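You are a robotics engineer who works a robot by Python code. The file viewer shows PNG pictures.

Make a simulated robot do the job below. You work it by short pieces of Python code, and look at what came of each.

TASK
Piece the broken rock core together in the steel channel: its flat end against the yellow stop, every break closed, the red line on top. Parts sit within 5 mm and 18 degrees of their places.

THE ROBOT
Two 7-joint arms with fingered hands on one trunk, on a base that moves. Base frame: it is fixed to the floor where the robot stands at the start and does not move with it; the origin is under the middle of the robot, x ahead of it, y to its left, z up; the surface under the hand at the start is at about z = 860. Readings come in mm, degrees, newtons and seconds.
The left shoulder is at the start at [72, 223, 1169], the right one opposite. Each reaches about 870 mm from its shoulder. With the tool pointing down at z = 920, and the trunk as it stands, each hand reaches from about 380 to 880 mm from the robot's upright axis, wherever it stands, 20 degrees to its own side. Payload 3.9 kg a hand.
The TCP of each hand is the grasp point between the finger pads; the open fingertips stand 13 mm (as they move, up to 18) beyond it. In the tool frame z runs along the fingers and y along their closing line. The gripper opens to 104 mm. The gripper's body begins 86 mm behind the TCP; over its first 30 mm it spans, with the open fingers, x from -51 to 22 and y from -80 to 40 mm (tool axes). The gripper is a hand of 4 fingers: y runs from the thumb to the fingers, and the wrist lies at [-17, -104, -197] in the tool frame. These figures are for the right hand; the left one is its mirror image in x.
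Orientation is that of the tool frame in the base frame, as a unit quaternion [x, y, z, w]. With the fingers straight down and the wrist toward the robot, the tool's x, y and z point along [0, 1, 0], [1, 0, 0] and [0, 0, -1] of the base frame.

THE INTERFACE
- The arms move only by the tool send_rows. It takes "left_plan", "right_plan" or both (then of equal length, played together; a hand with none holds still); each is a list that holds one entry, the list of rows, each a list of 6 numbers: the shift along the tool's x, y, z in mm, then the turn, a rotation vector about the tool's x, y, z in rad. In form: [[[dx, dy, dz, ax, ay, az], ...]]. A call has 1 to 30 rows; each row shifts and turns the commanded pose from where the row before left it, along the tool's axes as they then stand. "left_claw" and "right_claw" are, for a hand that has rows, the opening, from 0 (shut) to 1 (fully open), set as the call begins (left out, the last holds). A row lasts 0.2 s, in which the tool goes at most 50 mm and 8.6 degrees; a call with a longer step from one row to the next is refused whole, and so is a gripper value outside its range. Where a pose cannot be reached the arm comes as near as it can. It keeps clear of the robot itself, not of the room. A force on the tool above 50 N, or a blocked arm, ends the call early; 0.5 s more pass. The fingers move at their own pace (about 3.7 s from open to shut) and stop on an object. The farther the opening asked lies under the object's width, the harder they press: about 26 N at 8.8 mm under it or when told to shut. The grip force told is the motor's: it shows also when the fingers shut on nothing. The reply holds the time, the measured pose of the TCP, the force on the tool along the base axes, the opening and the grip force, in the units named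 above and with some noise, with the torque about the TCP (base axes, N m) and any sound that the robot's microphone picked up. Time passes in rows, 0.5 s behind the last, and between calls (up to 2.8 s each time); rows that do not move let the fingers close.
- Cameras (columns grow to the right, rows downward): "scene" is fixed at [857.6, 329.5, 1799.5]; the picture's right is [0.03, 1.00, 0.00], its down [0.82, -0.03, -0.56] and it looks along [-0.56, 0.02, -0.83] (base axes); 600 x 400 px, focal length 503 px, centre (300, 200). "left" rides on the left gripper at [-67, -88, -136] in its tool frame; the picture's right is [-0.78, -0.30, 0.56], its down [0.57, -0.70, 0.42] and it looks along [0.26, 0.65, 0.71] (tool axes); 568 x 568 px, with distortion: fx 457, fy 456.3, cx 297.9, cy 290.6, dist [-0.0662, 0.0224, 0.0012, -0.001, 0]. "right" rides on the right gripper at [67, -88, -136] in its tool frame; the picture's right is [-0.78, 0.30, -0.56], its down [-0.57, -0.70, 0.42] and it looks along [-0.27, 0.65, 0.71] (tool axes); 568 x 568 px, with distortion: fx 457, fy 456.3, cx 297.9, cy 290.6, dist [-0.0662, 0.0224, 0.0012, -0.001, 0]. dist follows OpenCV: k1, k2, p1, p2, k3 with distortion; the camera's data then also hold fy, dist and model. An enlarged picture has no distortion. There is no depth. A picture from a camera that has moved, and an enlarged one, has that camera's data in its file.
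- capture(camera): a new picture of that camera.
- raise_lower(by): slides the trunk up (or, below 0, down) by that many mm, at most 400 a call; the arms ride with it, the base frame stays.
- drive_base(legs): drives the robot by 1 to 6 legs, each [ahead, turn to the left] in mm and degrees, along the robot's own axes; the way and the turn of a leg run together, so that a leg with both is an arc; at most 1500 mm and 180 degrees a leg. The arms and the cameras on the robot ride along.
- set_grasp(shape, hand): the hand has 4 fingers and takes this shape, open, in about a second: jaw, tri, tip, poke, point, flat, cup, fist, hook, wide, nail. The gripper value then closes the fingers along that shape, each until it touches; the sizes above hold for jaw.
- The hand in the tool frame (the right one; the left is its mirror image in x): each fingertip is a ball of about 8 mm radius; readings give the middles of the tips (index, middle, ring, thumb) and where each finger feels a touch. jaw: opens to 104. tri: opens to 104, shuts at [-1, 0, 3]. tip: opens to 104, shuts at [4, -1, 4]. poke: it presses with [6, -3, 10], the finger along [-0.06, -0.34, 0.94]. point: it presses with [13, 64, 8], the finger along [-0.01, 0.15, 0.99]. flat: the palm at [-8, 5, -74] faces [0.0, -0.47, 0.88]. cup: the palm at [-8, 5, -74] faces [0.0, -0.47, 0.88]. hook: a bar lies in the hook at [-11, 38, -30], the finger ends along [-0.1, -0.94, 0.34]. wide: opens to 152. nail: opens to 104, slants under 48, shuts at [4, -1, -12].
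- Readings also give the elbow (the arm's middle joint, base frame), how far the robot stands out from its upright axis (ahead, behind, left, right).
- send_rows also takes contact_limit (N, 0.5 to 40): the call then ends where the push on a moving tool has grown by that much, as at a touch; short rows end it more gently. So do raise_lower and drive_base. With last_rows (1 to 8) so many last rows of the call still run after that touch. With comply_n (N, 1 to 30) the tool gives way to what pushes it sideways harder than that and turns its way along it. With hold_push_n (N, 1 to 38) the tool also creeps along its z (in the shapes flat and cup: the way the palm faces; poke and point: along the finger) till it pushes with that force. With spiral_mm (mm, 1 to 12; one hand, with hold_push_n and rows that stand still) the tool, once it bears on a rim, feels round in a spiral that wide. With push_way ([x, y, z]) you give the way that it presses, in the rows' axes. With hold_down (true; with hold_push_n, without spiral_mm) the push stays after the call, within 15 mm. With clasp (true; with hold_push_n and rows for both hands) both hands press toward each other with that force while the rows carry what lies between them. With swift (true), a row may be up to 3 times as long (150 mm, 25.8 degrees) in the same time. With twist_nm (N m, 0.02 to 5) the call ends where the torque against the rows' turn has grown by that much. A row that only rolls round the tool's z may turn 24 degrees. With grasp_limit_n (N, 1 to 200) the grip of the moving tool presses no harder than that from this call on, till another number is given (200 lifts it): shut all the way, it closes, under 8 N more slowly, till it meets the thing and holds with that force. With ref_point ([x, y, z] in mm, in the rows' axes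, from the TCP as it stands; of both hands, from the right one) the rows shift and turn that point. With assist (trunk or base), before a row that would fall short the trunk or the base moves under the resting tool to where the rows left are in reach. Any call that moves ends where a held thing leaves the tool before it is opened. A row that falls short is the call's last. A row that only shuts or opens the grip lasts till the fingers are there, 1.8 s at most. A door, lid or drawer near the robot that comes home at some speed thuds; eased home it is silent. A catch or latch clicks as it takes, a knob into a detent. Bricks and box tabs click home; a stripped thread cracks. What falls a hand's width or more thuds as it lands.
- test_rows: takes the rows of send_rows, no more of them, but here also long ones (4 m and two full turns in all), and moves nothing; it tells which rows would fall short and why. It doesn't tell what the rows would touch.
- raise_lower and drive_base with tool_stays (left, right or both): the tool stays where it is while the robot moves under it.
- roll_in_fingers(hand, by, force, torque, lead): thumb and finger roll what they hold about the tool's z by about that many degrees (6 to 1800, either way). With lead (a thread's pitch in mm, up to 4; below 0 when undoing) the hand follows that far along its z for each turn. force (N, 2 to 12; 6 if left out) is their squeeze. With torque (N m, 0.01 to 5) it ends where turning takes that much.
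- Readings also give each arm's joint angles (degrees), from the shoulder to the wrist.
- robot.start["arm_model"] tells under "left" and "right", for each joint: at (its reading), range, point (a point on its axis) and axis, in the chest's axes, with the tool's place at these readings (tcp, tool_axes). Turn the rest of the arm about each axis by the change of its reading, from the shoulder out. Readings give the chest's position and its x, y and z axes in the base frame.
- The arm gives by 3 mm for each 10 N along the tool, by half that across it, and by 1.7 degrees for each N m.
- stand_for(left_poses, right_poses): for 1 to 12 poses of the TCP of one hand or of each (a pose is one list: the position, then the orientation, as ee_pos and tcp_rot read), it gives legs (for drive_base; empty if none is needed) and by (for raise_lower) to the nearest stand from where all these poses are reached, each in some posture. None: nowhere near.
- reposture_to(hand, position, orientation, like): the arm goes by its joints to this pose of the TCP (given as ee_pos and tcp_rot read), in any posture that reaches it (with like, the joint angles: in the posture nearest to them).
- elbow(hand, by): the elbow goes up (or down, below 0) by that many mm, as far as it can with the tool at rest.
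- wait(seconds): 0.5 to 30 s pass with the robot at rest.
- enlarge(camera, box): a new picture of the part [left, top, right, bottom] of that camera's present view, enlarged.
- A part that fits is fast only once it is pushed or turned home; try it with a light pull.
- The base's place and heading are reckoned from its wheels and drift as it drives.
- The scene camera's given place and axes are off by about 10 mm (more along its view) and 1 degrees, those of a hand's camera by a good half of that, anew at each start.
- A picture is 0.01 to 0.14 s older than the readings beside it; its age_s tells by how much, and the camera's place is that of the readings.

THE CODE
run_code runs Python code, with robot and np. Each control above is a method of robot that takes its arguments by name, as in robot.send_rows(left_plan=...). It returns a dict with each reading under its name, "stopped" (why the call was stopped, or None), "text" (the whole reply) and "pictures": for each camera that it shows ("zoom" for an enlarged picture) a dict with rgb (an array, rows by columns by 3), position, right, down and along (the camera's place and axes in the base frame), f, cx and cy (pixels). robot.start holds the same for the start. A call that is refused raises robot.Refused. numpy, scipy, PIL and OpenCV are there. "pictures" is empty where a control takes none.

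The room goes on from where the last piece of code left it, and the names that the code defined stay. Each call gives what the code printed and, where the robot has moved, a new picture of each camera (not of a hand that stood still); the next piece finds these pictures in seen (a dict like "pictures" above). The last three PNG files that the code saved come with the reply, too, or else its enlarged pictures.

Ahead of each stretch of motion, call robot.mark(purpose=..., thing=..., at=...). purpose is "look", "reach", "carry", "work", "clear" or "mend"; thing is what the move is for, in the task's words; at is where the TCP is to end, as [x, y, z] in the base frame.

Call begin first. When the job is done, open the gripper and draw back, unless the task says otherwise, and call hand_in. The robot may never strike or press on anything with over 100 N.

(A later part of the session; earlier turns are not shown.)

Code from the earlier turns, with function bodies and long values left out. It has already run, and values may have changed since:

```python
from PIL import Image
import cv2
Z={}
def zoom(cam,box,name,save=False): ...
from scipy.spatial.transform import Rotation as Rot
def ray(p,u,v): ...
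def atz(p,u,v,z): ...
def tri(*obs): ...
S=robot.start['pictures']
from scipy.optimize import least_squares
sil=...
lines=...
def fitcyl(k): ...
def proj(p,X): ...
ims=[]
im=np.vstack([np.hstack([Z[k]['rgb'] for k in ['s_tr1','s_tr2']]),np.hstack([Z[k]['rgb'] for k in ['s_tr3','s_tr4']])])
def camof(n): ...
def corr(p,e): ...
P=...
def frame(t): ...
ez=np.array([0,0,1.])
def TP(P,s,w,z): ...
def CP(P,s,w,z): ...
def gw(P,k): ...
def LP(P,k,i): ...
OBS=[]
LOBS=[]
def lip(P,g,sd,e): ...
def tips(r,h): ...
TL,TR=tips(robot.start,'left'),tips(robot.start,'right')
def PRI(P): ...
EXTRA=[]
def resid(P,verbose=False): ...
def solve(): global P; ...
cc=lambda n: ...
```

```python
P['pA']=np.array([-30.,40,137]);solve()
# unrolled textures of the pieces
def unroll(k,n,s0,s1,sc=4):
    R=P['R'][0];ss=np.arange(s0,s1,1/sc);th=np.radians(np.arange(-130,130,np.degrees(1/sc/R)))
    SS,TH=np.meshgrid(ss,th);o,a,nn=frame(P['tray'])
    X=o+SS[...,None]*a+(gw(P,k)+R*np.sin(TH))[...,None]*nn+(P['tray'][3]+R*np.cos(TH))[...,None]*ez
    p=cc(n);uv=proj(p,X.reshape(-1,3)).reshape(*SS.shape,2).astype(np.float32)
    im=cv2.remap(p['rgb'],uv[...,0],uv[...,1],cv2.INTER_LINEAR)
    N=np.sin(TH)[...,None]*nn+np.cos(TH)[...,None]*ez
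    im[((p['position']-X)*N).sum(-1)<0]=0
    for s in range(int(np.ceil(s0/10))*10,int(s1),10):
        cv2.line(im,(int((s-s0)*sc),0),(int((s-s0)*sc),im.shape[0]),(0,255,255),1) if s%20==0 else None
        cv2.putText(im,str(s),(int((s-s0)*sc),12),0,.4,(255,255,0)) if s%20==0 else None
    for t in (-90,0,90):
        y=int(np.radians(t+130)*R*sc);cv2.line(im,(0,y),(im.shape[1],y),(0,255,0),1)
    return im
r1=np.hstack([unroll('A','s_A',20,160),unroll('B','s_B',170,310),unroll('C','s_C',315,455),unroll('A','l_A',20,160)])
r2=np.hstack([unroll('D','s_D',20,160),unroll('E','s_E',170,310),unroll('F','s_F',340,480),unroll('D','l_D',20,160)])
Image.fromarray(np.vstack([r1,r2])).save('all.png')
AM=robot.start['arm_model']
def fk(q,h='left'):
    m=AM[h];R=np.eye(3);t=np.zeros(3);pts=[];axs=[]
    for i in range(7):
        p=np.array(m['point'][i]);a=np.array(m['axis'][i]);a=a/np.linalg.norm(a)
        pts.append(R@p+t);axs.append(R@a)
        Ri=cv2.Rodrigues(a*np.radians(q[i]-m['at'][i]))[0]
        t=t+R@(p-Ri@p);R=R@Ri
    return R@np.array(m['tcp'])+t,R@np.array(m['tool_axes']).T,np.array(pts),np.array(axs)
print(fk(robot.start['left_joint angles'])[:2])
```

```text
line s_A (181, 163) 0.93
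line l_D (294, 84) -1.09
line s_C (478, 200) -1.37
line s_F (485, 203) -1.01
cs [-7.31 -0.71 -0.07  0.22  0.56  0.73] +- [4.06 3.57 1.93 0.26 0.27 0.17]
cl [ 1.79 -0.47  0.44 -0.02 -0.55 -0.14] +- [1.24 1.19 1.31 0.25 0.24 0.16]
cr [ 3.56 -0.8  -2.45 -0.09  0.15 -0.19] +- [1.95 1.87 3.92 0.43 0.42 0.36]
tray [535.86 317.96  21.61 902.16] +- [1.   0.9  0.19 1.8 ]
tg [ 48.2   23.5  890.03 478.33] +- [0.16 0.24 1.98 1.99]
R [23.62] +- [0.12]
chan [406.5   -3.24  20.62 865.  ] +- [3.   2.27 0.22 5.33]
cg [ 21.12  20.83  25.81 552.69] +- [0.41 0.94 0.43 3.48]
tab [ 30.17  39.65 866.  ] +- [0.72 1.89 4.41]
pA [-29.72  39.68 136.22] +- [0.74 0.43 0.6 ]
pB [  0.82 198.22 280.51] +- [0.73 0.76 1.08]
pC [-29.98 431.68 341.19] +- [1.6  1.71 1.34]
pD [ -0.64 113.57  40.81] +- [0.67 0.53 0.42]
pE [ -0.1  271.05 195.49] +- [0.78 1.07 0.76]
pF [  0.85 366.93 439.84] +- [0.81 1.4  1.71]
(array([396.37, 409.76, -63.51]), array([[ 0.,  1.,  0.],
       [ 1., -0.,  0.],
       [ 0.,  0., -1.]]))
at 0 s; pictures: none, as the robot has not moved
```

View /workdir/runs/start0/all.png

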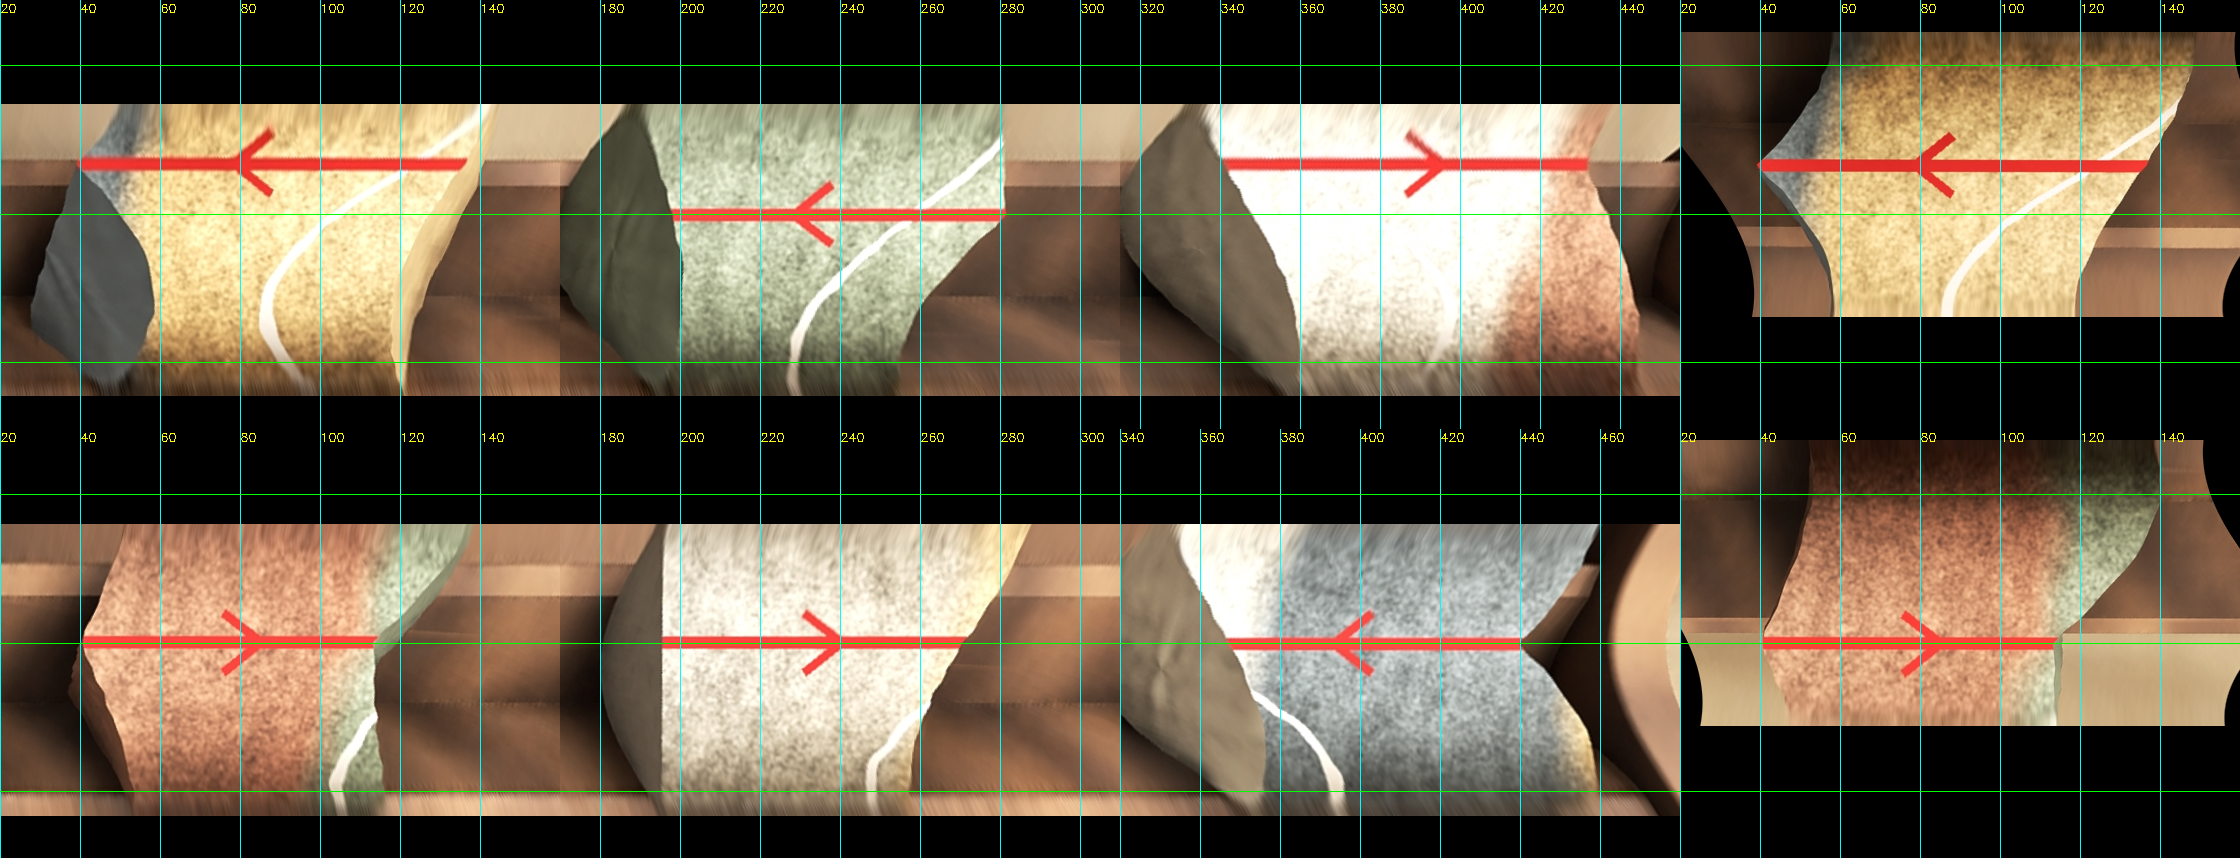

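```python
LAST=robot.start
def pose(r=None,h='left'):
    r=r or LAST
    return np.array(r[h+'_ee_pos'],float),Rot.from_quat(r[h+'_tcp_rot'])
R0=Rot.from_matrix(np.array([[0,1,0],[1,0,0],[0,0,-1.]]).T)
def ori(yaw,lean=0,pitch=0):
    # yaw: heading of tool y; lean>0: hand's body tips toward the finger side
    return Rot.from_euler('z',yaw,degrees=True)*R0*Rot.from_euler('y',pitch,degrees=True)*Rot.from_euler('x',lean,degrees=True)
print(ori(0,15).as_matrix())
def rows_from(p,R,poses):
    out=[]
    for p2,R2 in poses:
        out.append([float(v) for v in np.r_[R.inv().apply(p2-p),(R.inv()*R2).as_rotvec()]]);p,R=p2,R2
    return out
gs={'E':232,'A':90,'F':410,'C':395,'D':84,'B':229}
order='EAFCDB';dd={};acc=0
for k in order:
    _,hd,tl=P['p'+k];dd[k]=acc+abs(gs[k]-tl);acc+=abs(hd-tl)
print(dd,acc)
def cyc(k,turn):
    g=TP(P,gs[k],gw(P,k),908);pl=CP(P,P['cg'][3]-dd[k],0,905);y0=P['tray'][2];y1=P['chan'][2]+turn
    l0=-15 if k in 'AC' else 0;up=ez*90
    L=[(g+up,ori(y0,l0)),(g,ori(y0,l0)),(g+up,ori(y0,l0))]
    pre=CP(P,P['cg'][3]-dd[k]-25,0,905)
    n=4 if turn else 1
    for i in range(1,n+1):
        t=i/n;L.append((g+up+(pre-g)*t,ori(y0+(y1-y0)*t,l0-2*l0*t)))
    L+=[(pre,ori(y1,-l0)),(pl,ori(y1,-l0)),(pl+up,ori(y1,-l0))]
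    return L
def test(L,off=np.zeros(3)):
    p,R=pose()
    r=robot.test_rows(left_plan=[rows_from(p,R,[(a-off,b) for a,b in L])]);return r
import time
t=time.time()
r=test(cyc('E',-180),np.array([0,0,250]));print(r,time.time()-t)
r=test(cyc('E',180),np.array([0,0,250]));print(r['text'])
```

```text
[[ 0.    0.97 -0.26]
 [ 1.    0.    0.  ]
 [ 0.   -0.26 -0.97]]
{'E': np.float64(36.506001193867746), 'A': np.float64(121.77631019920136), 'F': np.float64(201.94152489754768), 'C': np.float64(298.82081680793465), 'D': np.float64(378.69199776078545), 'B': np.float64(459.779440743866)} 490.55671590546376
{'stopped': None, 'text': 'every row is in reach\nleft fingertips at the last pose, as now bent (base frame): [[166.0, 470.0, 742.0], [173.0, 448.0, 741.0], [181.0, 425.0, 745.0], [281.0, 500.0, 744.0]]', 'every row is in reach': '', 'left fingertips at the last pose, as now bent (base frame)': [[166.0, 470.0, 742.0], [173.0, 448.0, 741.0], [181.0, 425.0, 745.0], [281.0, 500.0, 744.0]], 'pictures': {}} 0.26291441917419434
left hand would fall short: row 7, 8, 9, 10 (row 7: the arm would meet the robot's body; short by 58.0 mm and 38.0 degrees; another posture of the arm reaches the last pose; with assist the robot looks for a place from which the rows are in reach)
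left fingertips at the last pose, as now bent (base frame): [[166.0, 470.0, 742.0], [173.0, 448.0, 741.0], [181.0, 425.0, 745.0], [281.0, 500.0, 744.0]]
at 0 s; pictures: scene
```

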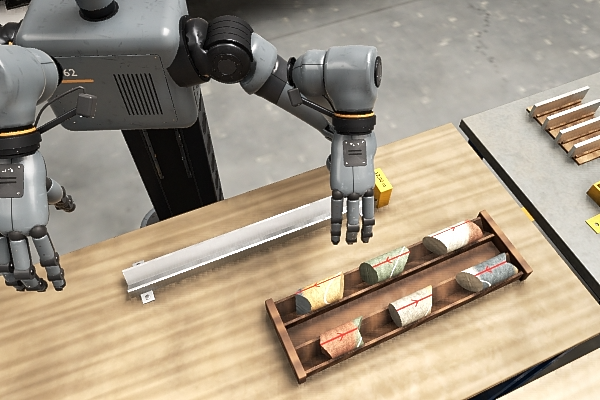

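```python
turns={'E':-180,'A':0,'F':0,'C':-180,'D':-180,'B':0}
for h in (0,80,140,200,260):
    print('h',h)
    for k in order:
        r=test(cyc(k,turns[k]),np.array([0,0,h]));print('  ',k,r['text'].split('\n')[0][:260])
```

```text
h 0
   E left hand would fall short: row 7, 10 (row 7: joint 1, 6 at its end (1 is at the shoulder); short by 5.0 mm and 3.0 degrees; another posture of the arm reaches the last pose; with assist the robot looks for a place from which the rows are in reach)
   A left hand would fall short: row 4, 5, 6, 7 (row 4: the arm would meet the robot's body; short by 166.0 mm and 26.0 degrees; another posture of the arm reaches the last pose; with assist the robot looks for a place from which the rows are in reach)
   F left hand would fall short: row 4, 5, 6, 7 (row 4: joint 4, 6 at its end (1 is at the shoulder); short by 182.0 mm and 0.0 degrees; the last pose is in reach with the trunk moved by -150.0 mm; with assist the robot looks for a place from which the rows are in 
   C every row is in reach
   D every row is in reach
   B left hand would fall short: row 4, 5, 6, 7 (row 4: joint 4, 6 at its end (1 is at the shoulder); short by 344.0 mm and 1.0 degrees; another posture of the arm reaches the last pose; with assist the robot looks for a place from which the rows are in reach)
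h 80
   E every row is in reach
   A left hand would fall short: row 4, 5, 6, 7 (row 4: the arm would meet the robot's body; short by 140.0 mm and 22.0 degrees; another posture of the arm reaches the last pose; with assist the robot looks for a place from which the rows are in reach)
   F left hand would fall short: row 4, 5, 6, 7 (row 4: the arm would meet the robot's body; short by 153.0 mm and 0.0 degrees; the last pose is in reach with the trunk moved by 100.0 mm; with assist the robot looks for a place from which the rows are in reach)
   C left hand would fall short: row 7, 10 (row 7: joint 4, 6 at its end (1 is at the shoulder); short by 11.0 mm and 4.0 degrees; another posture of the arm reaches the last pose; with assist the robot looks for a place from which the rows are in reach)
   D every row is in reach
   B left hand would fall short: row 4, 5, 6, 7 (row 4: the arm would meet the robot's body; short by 278.0 mm and 1.0 degrees; another posture of the arm reaches the last pose; with assist the robot looks for a place from which the rows are in reach)
h 140
   E every row is in reach
   A left hand would fall short: row 4, 5, 7 (row 4: the arm would meet the robot's body; short by 92.0 mm and 15.0 degrees; another posture of the arm reaches the last pose; with assist the robot looks for a place from which the rows are in reach)
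   F left hand would fall short: row 4, 5, 6, 7 (row 4: the arm would meet the robot's body; short by 130.0 mm and 0.0 degrees; the last pose is in reach with the trunk moved by 50.0 mm; with assist the robot looks for a place from which the rows are in reach)
   C every row is in reach
   D every row is in reach
   B every row is in reach
h 200
   E every row is in reach
   A every row is in reach
   F left hand would fall short: row 4, 5, 6, 7 (row 4: joint 1, 4 at its end (1 is at the shoulder); short by 14.0 mm and 0.0 degrees; another posture of the arm reaches the last pose; with assist the robot looks for a place from which the rows are in reach)
   C every row is in reach
   D every row is in reach
   B every row is in reach
h 260
   E every row is in reach
   A every row is in reach
   F every row is in reach
   C every row is in reach
   D every row is in reach
   B every row is in reach
at 0 s; pictures: scene
```

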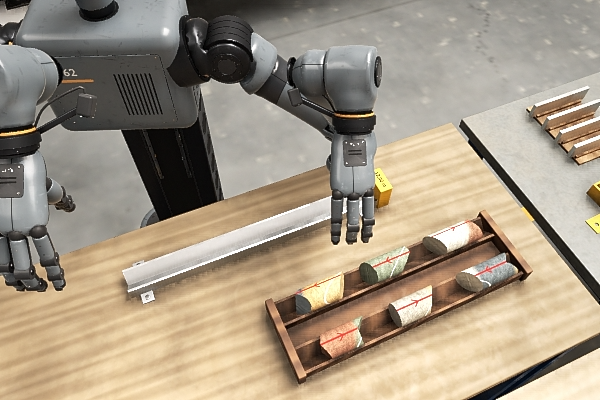

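```python
def chain(ks):
    L=[]
    for i,k in enumerate(ks):
        c=cyc(k,turns[k])
        if i and turns[ks[i-1]]:
            L.append(((L[-1][0]+c[0][0])/2,ori(-69)))
        L+=c
    return L
for h in (230,260,290):
    for ks in ('EAF','AFC','FCD','DB'):
        try:
            r=test(chain(ks),np.array([0,0,h]));print(h,ks,r['text'].split('\n')[0][:260])
        except robot.Refused as e: print(h,ks,e)
```

```text
230 EAF every row is in reach
230 AFC every row is in reach
230 FCD every row is in reach
230 DB every row is in reach
260 EAF every row is in reach
260 AFC every row is in reach
260 FCD every row is in reach
260 DB every row is in reach
290 EAF every row is in reach
290 AFC every row is in reach
290 FCD every row is in reach
290 DB every row is in reach
at 0 s; pictures: scene
```

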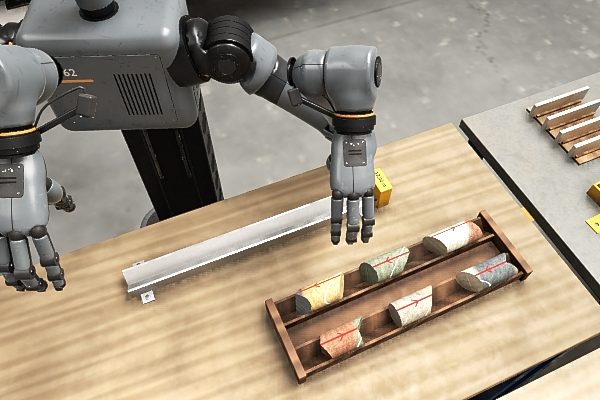

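```python
def show(r,keys=('t','stopped','left_ee_pos','left_contact_force','left_torque','left_gripper_width','left_grasp_force','left_fingertips','left_joint angles','left_elbow','chest position')):
    global LAST
    LAST=r
    print('\n'.join(l for l in r['text'].split('\n') if not l.startswith(('right_','chest axes','stands out'))))
robot.mark(purpose='reach',thing='grey core piece with the flat end',at=[float(v) for v in TP(P,gs['E'],gw(P,'E'),908)])
r=robot.raise_lower(by=250,tool_stays='left');show(r)
r=robot.set_grasp(shape='tri',hand='left');show(r)
print(test(chain('EAF'))['text'])
```

```text
t: 4.3
left_ee_pos: [398.3, 411.1, 1105.1]
left_tcp_rot: [0.707, 0.707, 0.0, 0.0]
left_contact_force: [0.5, 0.2, -0.6]
left_torque: [0.0, 0.01, -0.01]
left_gripper_width: 103.8
left_grasp_force: 0.0
left_shape: jaw
left_fingertips: [[-12.4, 58.5, 2.3], [12.0, 60.3, 3.7], [34.4, 59.9, -0.9], [0.3, -59.7, 1.0]]
left_joint angles: [-24.0, 26.6, 18.7, 136.0, 35.4, -78.2, 1.4]
left_elbow: [-28.8, 356.8, 1179.4]
trunk travel left (down, up): [-872.0, 68.0]
robot x, y, heading: [-0.7, 4.2, 0.0]
chest position: [-0.9, -0.3, 1416.9]
t: 5.2
left_ee_pos: [398.3, 411.0, 1105.6]
left_tcp_rot: [0.707, 0.707, 0.0, 0.0]
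left_contact_force: [-0.7, -0.7, 0.0]
left_torque: [-0.02, 0.02, 0.03]
left_gripper_width: 103.9
left_grasp_force: 0.2
left_shape: tri
left_fingertips: [[-12.4, 58.5, 2.3], [12.0, 60.3, 3.7], [30.6, -6.7, -51.0], [0.3, -59.7, 1.0]]
left_joint angles: [-24.0, 26.6, 18.8, 136.0, 35.4, -78.2, 1.5]
left_elbow: [-28.8, 356.8, 1179.4]
trunk travel left (down, up): [-872.0, 68.0]
robot x, y, heading: [-0.7, 4.2, 0.0]
chest position: [-1.0, -0.4, 1416.9]
every row is in reach
left fingertips at the last pose, as now bent (base frame): [[340.0, 334.0, 991.0], [333.0, 356.0, 990.0], [264.0, 350.0, 1045.0], [225.0, 303.0, 993.0]]
at 5 s; pictures: scene, right
```

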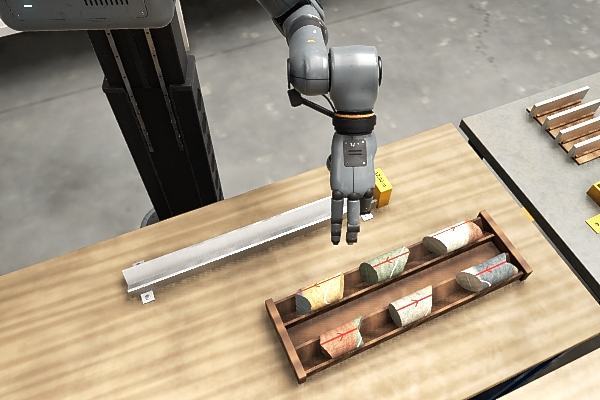

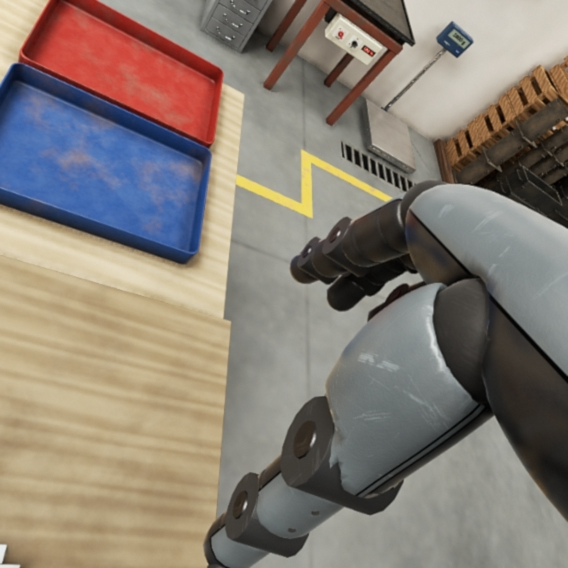

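```python
from scipy.ndimage import gaussian_filter1d
def eul(R,yaw_hint=0):
    # inverse of ori
    s=least_squares(lambda x:(ori(*x).inv()*R).as_rotvec(),[yaw_hint,0,0]);return s.x
YAW=0
def path(way,vmm=40,vdeg=7.5,round_mm=14):
    # way: list of (pos,yaw,lean); smooth eased path from the measured pose
    p,R=pose();W=np.array([np.r_[p,eul(R,YAW)]]+[np.r_[w[0],w[1],w[2],(w[3] if len(w)>3 else 0)] for w in way])
    D=np.diff(W,axis=0);T=np.r_[0,np.cumsum(np.maximum(np.maximum(np.linalg.norm(D[:,:3],axis=1)/vmm,np.linalg.norm(D[:,3:],axis=1)/vdeg),1e-3))]
    tt=np.linspace(0,T[-1],600);F=np.array([np.interp(tt,T,W[:,i]) for i in range(6)]).T
    if len(way)>1:
        G=np.vstack([2*F[0]-F[:0:-1],F,2*F[-1]-F[-2::-1]]);F=gaussian_filter1d(G,round_mm/vmm/(tt[1]),axis=0)[599:1199]
    n=int(np.ceil(T[-1]+1.4));w=np.ones(n)
    if n>=4: w[[0,-1]]=.45;w[[1,-2]]=.85
    u=np.cumsum(w)/w.sum()*T[-1]
    Q=np.array([np.interp(u,tt,F[:,i]) for i in range(6)]).T
    return rows_from(p,R,[(q[:3],ori(*q[3:])) for q in Q]),Q
def go(way,claw=None,vmm=40,vdeg=7.5,round_mm=14,quiet=False,**kw):
    global YAW,LAST
    rows,Q=path(way,vmm,vdeg,round_mm)
    t=robot.test_rows(left_plan=[rows if len(rows)<=30 else rows_from(*pose(),[(q[:3],ori(*q[3:])) for q in Q[::-2][::-1]])])
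    if 'every row is in reach' not in t['text']: raise RuntimeError(t['text'])
    for i in range(0,len(rows),30):
        a=dict(kw)
        if claw is not None and i==0: a['left_claw']=claw
        r=robot.send_rows(left_plan=[rows[i:i+30]],**a);LAST=r
        if r['stopped']: break
    YAW=eul(pose()[1],way[-1][1])[0]
    brief(r);return r
def inT(p,key='tray'):
    o,a,n=frame(P[key]);p=np.array(p);return np.stack([(p-o)@a,(p-o)@n,p[...,2]],-1)
def brief(r):
    global LAST
    LAST=r;p,R=pose(r)
    print('\n'.join(l for l in r['text'].split('\n') if not l.startswith(('right_','chest axes','stands out','left_shape','left_tcp_rot','trunk travel','robot x','left_elbow'))))
    print('  ori',eul(R,YAW),'tray',inT(p),'chan',inT(p,'chan'),'\n')
y0=P['tray'][2]
r=go([(TP(P,gs['E'],gw(P,'E'),985),y0,0)],claw=0.73)
print(r['pictures'].keys())
```

```text
t: 7.1
left_ee_pos: [493.7, 551.1, 985.4]
left_contact_force: [0.4, 0.5, -0.3]
left_torque: [-0.03, 0.04, -0.01]
left_gripper_width: 76.3
left_grasp_force: 0.1
left_fingertips: [[-10.9, 46.3, 4.2], [10.9, 46.2, 3.8], [30.2, -6.8, -54.2], [0.4, -47.2, 3.4]]
left_joint angles: [-3.3, 28.1, 17.0, 91.8, 23.5, -59.9, 7.5]
left joints allow a turn about the tool's z of: [100.0, -140.0]
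chest position: [-0.8, -0.4, 1416.9]
  ori [21.76  0.09 -0.06] tray [232.28  46.69 985.4 ] chan [488.13 276.82 985.4 ] 

dict_keys([])
at 7 s; pictures: scene, left
```

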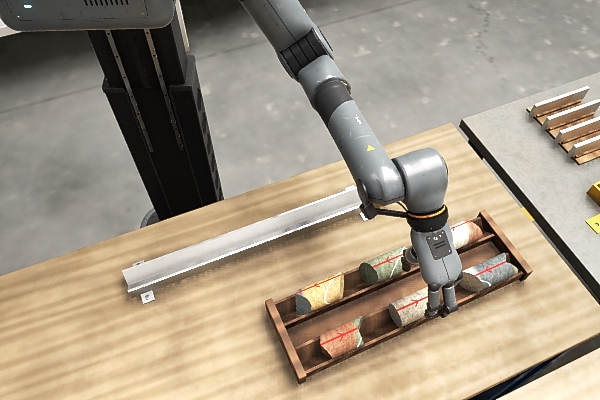

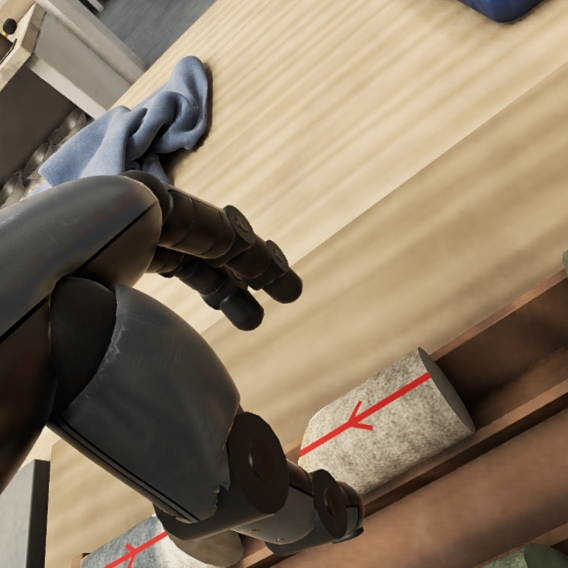

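```python
cnt=0
def out(ims,cols=3):
    global cnt;cnt+=1
    ims=[Z[i]['rgb'] if isinstance(i,str) else i for i in ims]
    H=max(i.shape[0] for i in ims);rows=(len(ims)+cols-1)//cols
    big=np.zeros((H*rows,600*min(cols,len(ims)),3),np.uint8)
    for j,i in enumerate(ims): big[j//cols*H:j//cols*H+i.shape[0],j%cols*600:j%cols*600+i.shape[1]]=i
    Image.fromarray(big).save(f'o{cnt}.png')
def over(n,r=None,pts=()):
    p=cc(n);im=p['rgb'].copy()
    for X in tips(r or LAST,'left')[[0,1,3]]:
        uv=proj(p,X)[0];cv2.circle(im,tuple(int(round(a)) for a in uv),int(8*p['f']/((X-p['position'])@p['along'])),(0,255,0),1)
    for X in pts:
        if (X-p['position'])@p['along']>20: cv2.drawMarker(im,tuple(int(round(a)) for a in proj(p,X)[0]),(0,0,255),cv2.MARKER_CROSS,9,1)
    return im
R1=LAST
zoom('left',[285,320,485,520],'l1_E');zoom('left',[70,440,198,568],'l1_F');zoom('scene',[380,272,476,336],'s1_h')
allp=[LP(P,k,i) for k in order for i in (0,1)]
out([over(n,pts=allp) for n in ('l1_E','l1_F','s1_h')])
print(proj(cc('l1_E'),LP(P,'E',1)),proj(cc('l1_E'),LP(P,'E',0)),proj(cc('l1_F'),LP(P,'F',0)))
```

```text
[[409.   144.68]] [[ 47.04 363.83]] [[433.94 384.69]]
at 7 s; pictures: o1.png
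```

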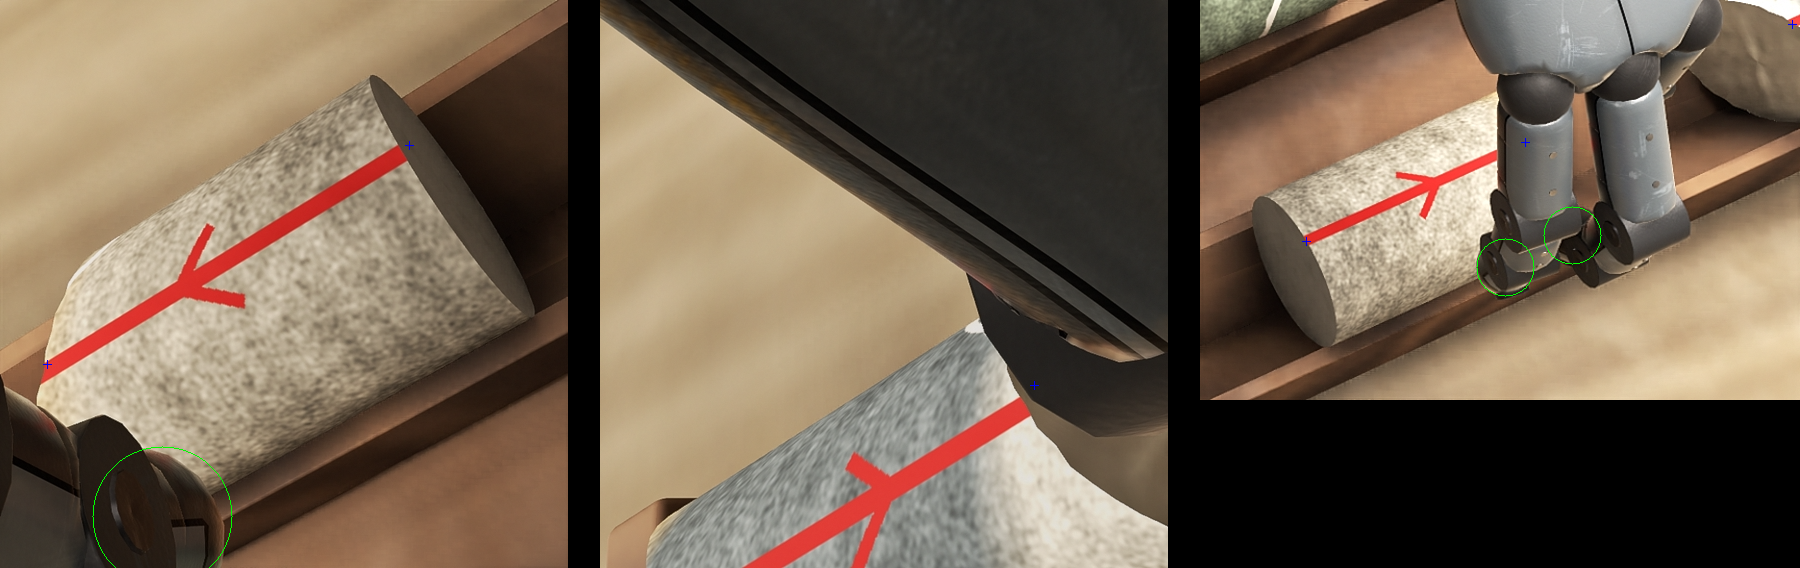

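```python
def addline(k,n,head=None,tail=None,s=3):
    for i,uv in enumerate((head,tail)):
        if uv: OBS.append((lambda P,k=k,i=i:LP(P,k,i),n,uv,s))
def addsil(k,n,pts,s=.6):
    for uv in pts: LOBS.append((lambda P,k=k:(TP(P,0,gw(P,k),P['tray'][3]),frame(P['tray'])[1],P['R'][0]),n,uv,s))
addline('E','l1_E',(44,374),(405,152));addline('F','l1_F',(427,406),s=4)
addsil('E','l1_E',[(371,76),(110,241),(531,318),(230,480)]);addsil('F','l1_F',[(365,324),(100,497)])
solve()
out([over(n,pts=[LP(P,k,i) for k in order for i in (0,1)]) for n in ('l1_E','l1_F','s1_h')])
print(inT(pose()[0]))
```

```text
l1_F (427, 406) [ 0.42 -8.16]
line s_A (181, 163) 0.97
line l_D (294, 84) -1.22
line s_C (478, 200) -1.31
line s_F (485, 203) -0.98
cs [-4.73 -1.44  0.83  0.22  0.34  0.49] +- [3.74 3.46 1.65 0.25 0.24 0.12]
cl [ 2.92 -1.49 -0.11 -0.21 -0.75 -0.31] +- [0.91 0.86 1.24 0.16 0.15 0.13]
cr [ 3.5  -0.76 -1.72 -0.08  0.19 -0.22] +- [1.95 1.86 3.87 0.43 0.42 0.36]
tray [535.48 318.13  21.93 903.44] +- [0.97 0.78 0.13 1.59]
tg [ 48.11  23.46 891.16 477.26] +- [0.13 0.23 1.78 1.68]
R [23.55] +- [0.11]
chan [407.34  -3.89  20.92 864.91] +- [2.95 2.24 0.18 5.32]
cg [ 21.13  20.82  25.82 552.53] +- [0.41 0.94 0.43 3.42]
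tab [ 30.18  39.66 865.91] +- [0.73 1.89 4.39]
pA [-29.84  39.59 135.87] +- [0.7  0.42 0.54]
pB [  0.87 197.73 279.88] +- [0.72 0.67 0.94]
pC [-29.88 430.66 340.4 ] +- [1.6  1.44 1.15]
pD [ -0.84 113.28  40.7 ] +- [0.66 0.49 0.4 ]
pE [ -0.17 270.46 195.04] +- [0.65 0.89 0.61]
pF [  0.69 366.17 438.84] +- [0.77 1.15 1.44]
[231.72  48.26 985.4 ]
at 7 s; pictures: o2.png
```

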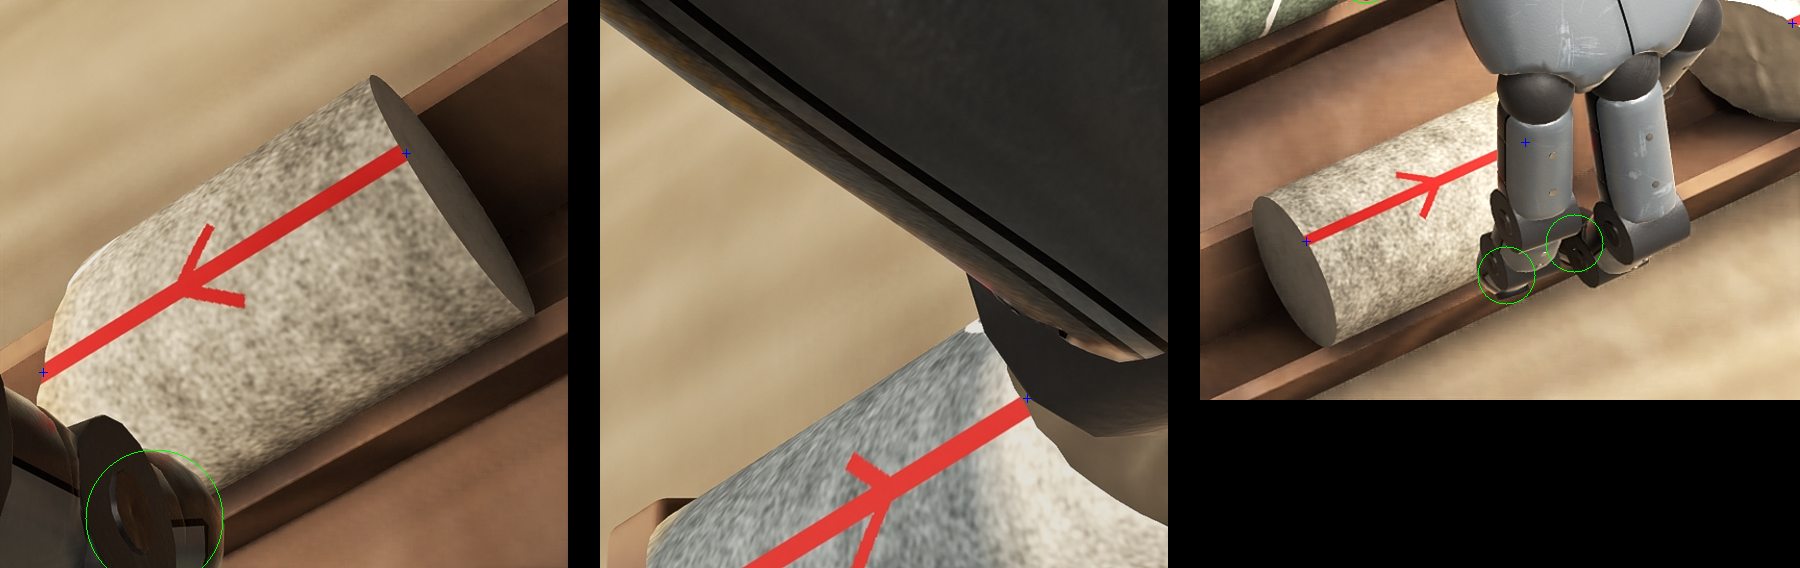

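```python
y0=P['tray'][2]
r=go([(TP(P,gs['E'],gw(P,'E'),907),y0,0)],vmm=22)
R2=LAST
zoom('left',[200,220,440,460],'l2_E');zoom('scene',[365,270,461,334],'s2_h')
out([over(n,pts=[LP(P,k,i) for k in order for i in (0,1)]) for n in ('l2_E','s2_h')])
```

```text
t: 8.6
left_ee_pos: [492.7, 551.5, 906.7]
left_contact_force: [0.8, -0.2, 0.1]
left_torque: [0.02, -0.04, 0.01]
left_gripper_width: 76.3
left_grasp_force: 0.1
left_fingertips: [[-10.9, 46.3, 4.2], [10.9, 46.2, 3.8], [30.2, -6.8, -54.2], [0.4, -47.2, 3.4]]
left_joint angles: [-1.3, 25.3, 14.3, 78.7, 22.2, -47.6, 4.9]
left joints allow a turn about the tool's z of: [70.0, -120.0]
chest position: [-1.0, -0.4, 1416.9]
  ori [21.76 -0.13 -0.19] tray [232.46  47.48 906.7 ] chan [488.31 278.03 906.7 ]
at 9 s; pictures: scene, left, o3.png
```

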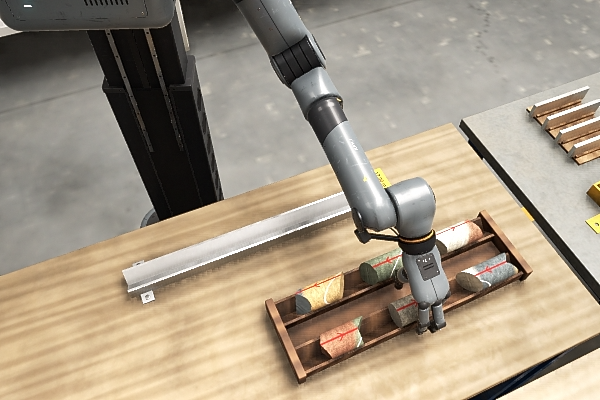

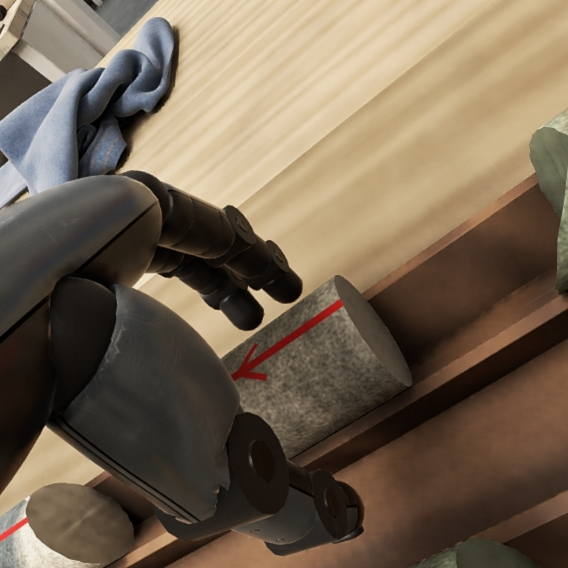

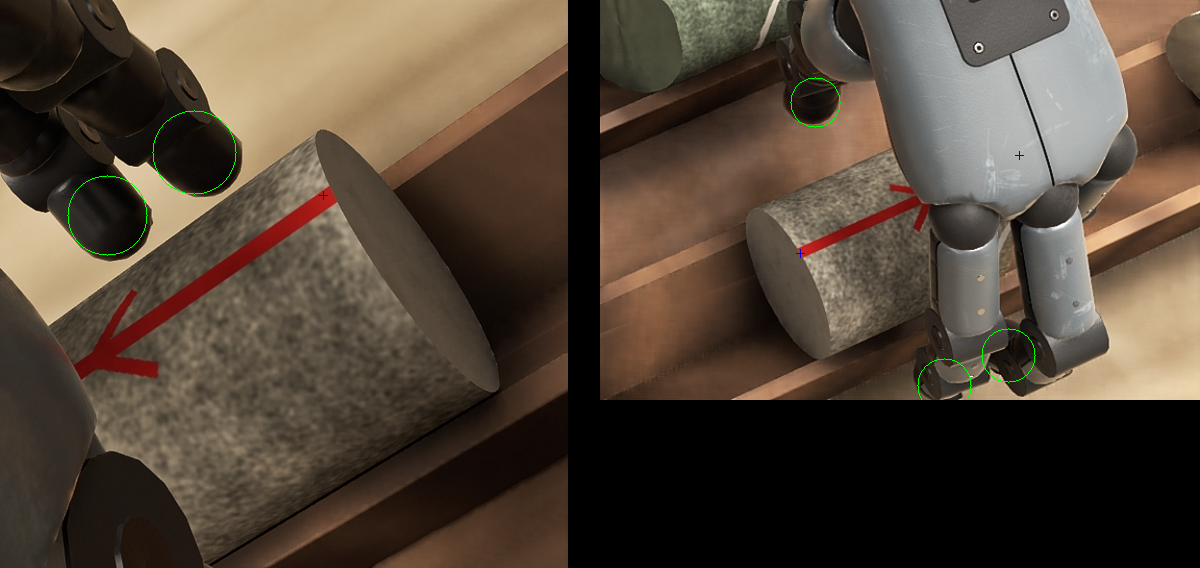

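```python
addline('E','l2_E',None,(331,194));addsil('E','l2_E',[(316,132),(60,318),(495,391),(230,550)])
for X,uv in zip(tips(R2,'left'),[(198,153),(109,218)]): OBS.append((lambda P,X=X:X,'l2_E',uv,4))
OBS.append((lambda P,X=tips(R2,'left')[3]:X,'s2_h',(213,100),4))
ZERO=[0.]*6
r=robot.send_rows(left_plan=[[ZERO,ZERO]],left_claw=0.3);brief(r)
zoom('left',[200,220,440,460],'l3_E');zoom('scene',[365,270,461,334],'s3_h')
out([over(n,pts=[LP(P,k,i) for k in order for i in (0,1)]) for n in ('l3_E','s3_h')])
```

```text
t: 10.3
left_ee_pos: [494.6, 552.2, 906.4]
left_contact_force: [3.7, 0.8, -0.3]
left_mean force: [1.77, 0.54, -0.07]
left_torque: [-0.02, -0.05, 0.01]
left_gripper_width: 38.7
left_grasp_force: 23.7
left_fingertips: [[-8.9, 29.1, 3.9], [11.2, 30.2, 4.1], [29.8, -6.8, -61.9], [0.4, -28.1, 2.7]]
left_touch: [[-8.9, 25.1, 3.9], [11.3, 25.2, 3.7], -, [-0.5, -23.2, 3.3]]
left_joint angles: [-1.2, 25.4, 14.3, 78.6, 22.1, -47.5, 4.9]
left joints allow a turn about the tool's z of: [70.0, -120.0]
chest position: [0.2, 0.8, 1417.4]
  ori [21.76 -0.06 -0.09] tray [232.4   49.51 906.4 ] chan [488.29 280.05 906.4 ]
at 10 s; pictures: scene, left, o4.png
```

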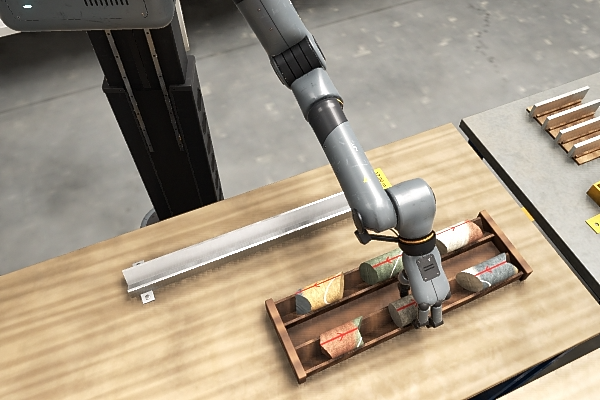

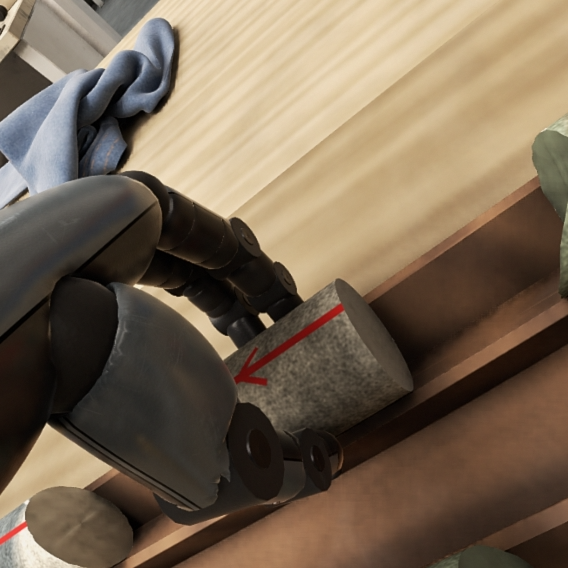

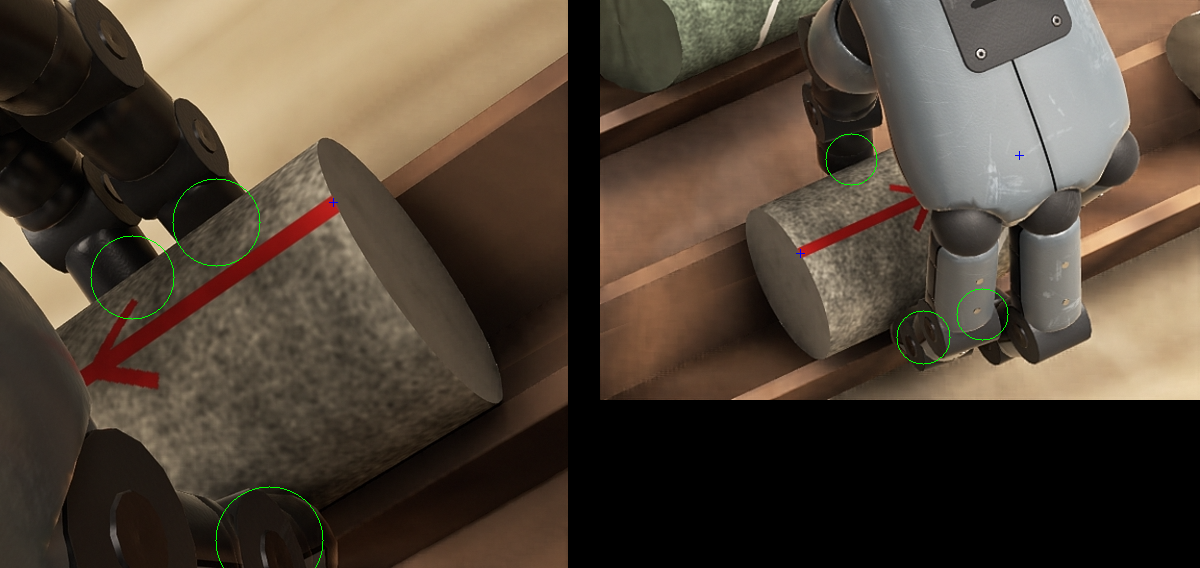

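```python
G={'E':LAST}
def markat(purpose,thing,p): robot.mark(purpose=purpose,thing=thing,at=[round(float(v),1) for v in p])
Lc=P['cg'][3];yc=P['chan'][2]
markat('carry','grey core piece with the flat end',CP(P,Lc-37,0,903))
p,_=pose()
pre=CP(P,Lc-37-30,0,955)
mid1=p+ez*80+(pre-p)*np.array([.08,.08,0])
mid2=pre+ez*30+(p-pre)*np.array([.1,.1,0])
r=go([(p+ez*40,y0,0),(mid1,y0-15,0),(mid2,yc-165,0),(pre,yc-180,0)],vmm=25,vdeg=7.2)
R4=LAST
```

```text
t: 16.5
left_ee_pos: [232.0, 449.2, 954.4]
left_contact_force: [0.1, 0.6, -3.3]
left_torque: [0.0, 0.02, 0.04]
left_gripper_width: 38.0
left_grasp_force: 21.1
left_fingertips: [[-9.6, 27.6, 4.0], [11.5, 29.1, 4.3], [30.4, -4.1, -64.2], [-1.5, -29.0, 2.2]]
left_touch: [[-9.2, 23.7, 3.9], [11.4, 23.3, 4.5], -, [-1.3, -23.6, 2.6]]
left_joint angles: [-20.8, 69.7, -12.3, 110.7, 82.3, -97.2, -143.1]
left joints allow a turn about the tool's z of: [60.0, -190.0]
chest position: [1.1, 1.9, 1419.3]
  ori [-159.06   -0.19    0.13] tray [ 234.94 -232.56  954.4 ] chan [485.83  -2.02 954.4 ]
at 17 s; pictures: scene, left
```

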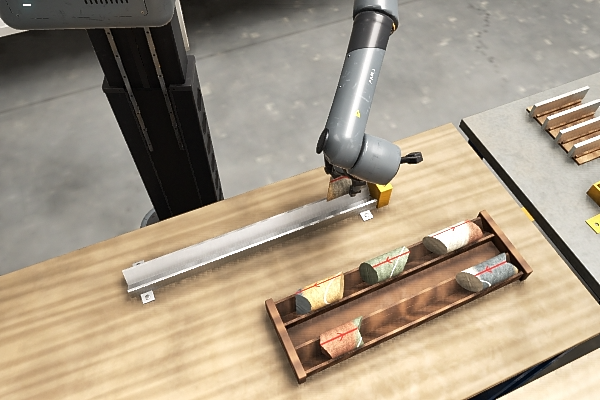

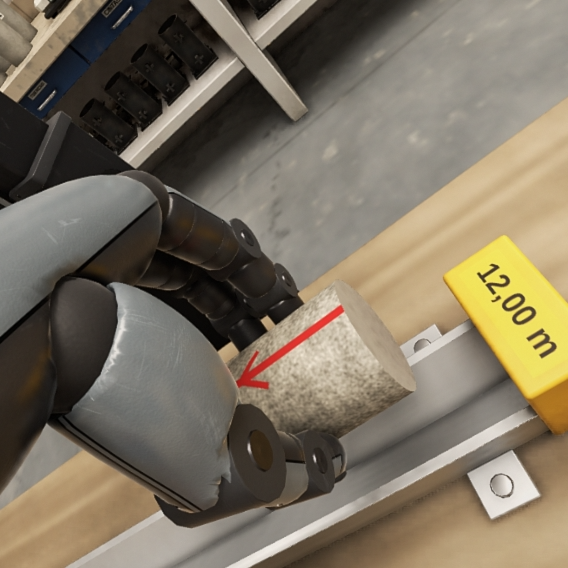

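```python
zoom('left',[348,310,568,530],'l4_c');zoom('scene',[325,170,409,226],'s4_c');zoom('left',[200,220,440,460],'l4_E')
def chpts():
    L=P['cg'][3];z=P['chan'][3];h=P['cg'][1]
    return [CP(P,L,0,z)]+[CP(P,L,w,z+h) for w in (-P['cg'][2],-P['cg'][0],P['cg'][0],P['cg'][2])]+[CP(P,L-P['tab'][0],sg*P['tab'][1],P['tab'][2]) for sg in (-1,1)]
def big(im,f=2):
    global cnt;cnt+=1
    Image.fromarray(cv2.resize(im,None,fx=f,fy=f,interpolation=cv2.INTER_CUBIC)).save(f'o{cnt}.png')
big(over('l4_c',pts=chpts()));big(over('s4_c',pts=chpts()));out(['l4_E'])
```

```text
at 17 s; pictures: o5.png, o6.png, o7.png
```

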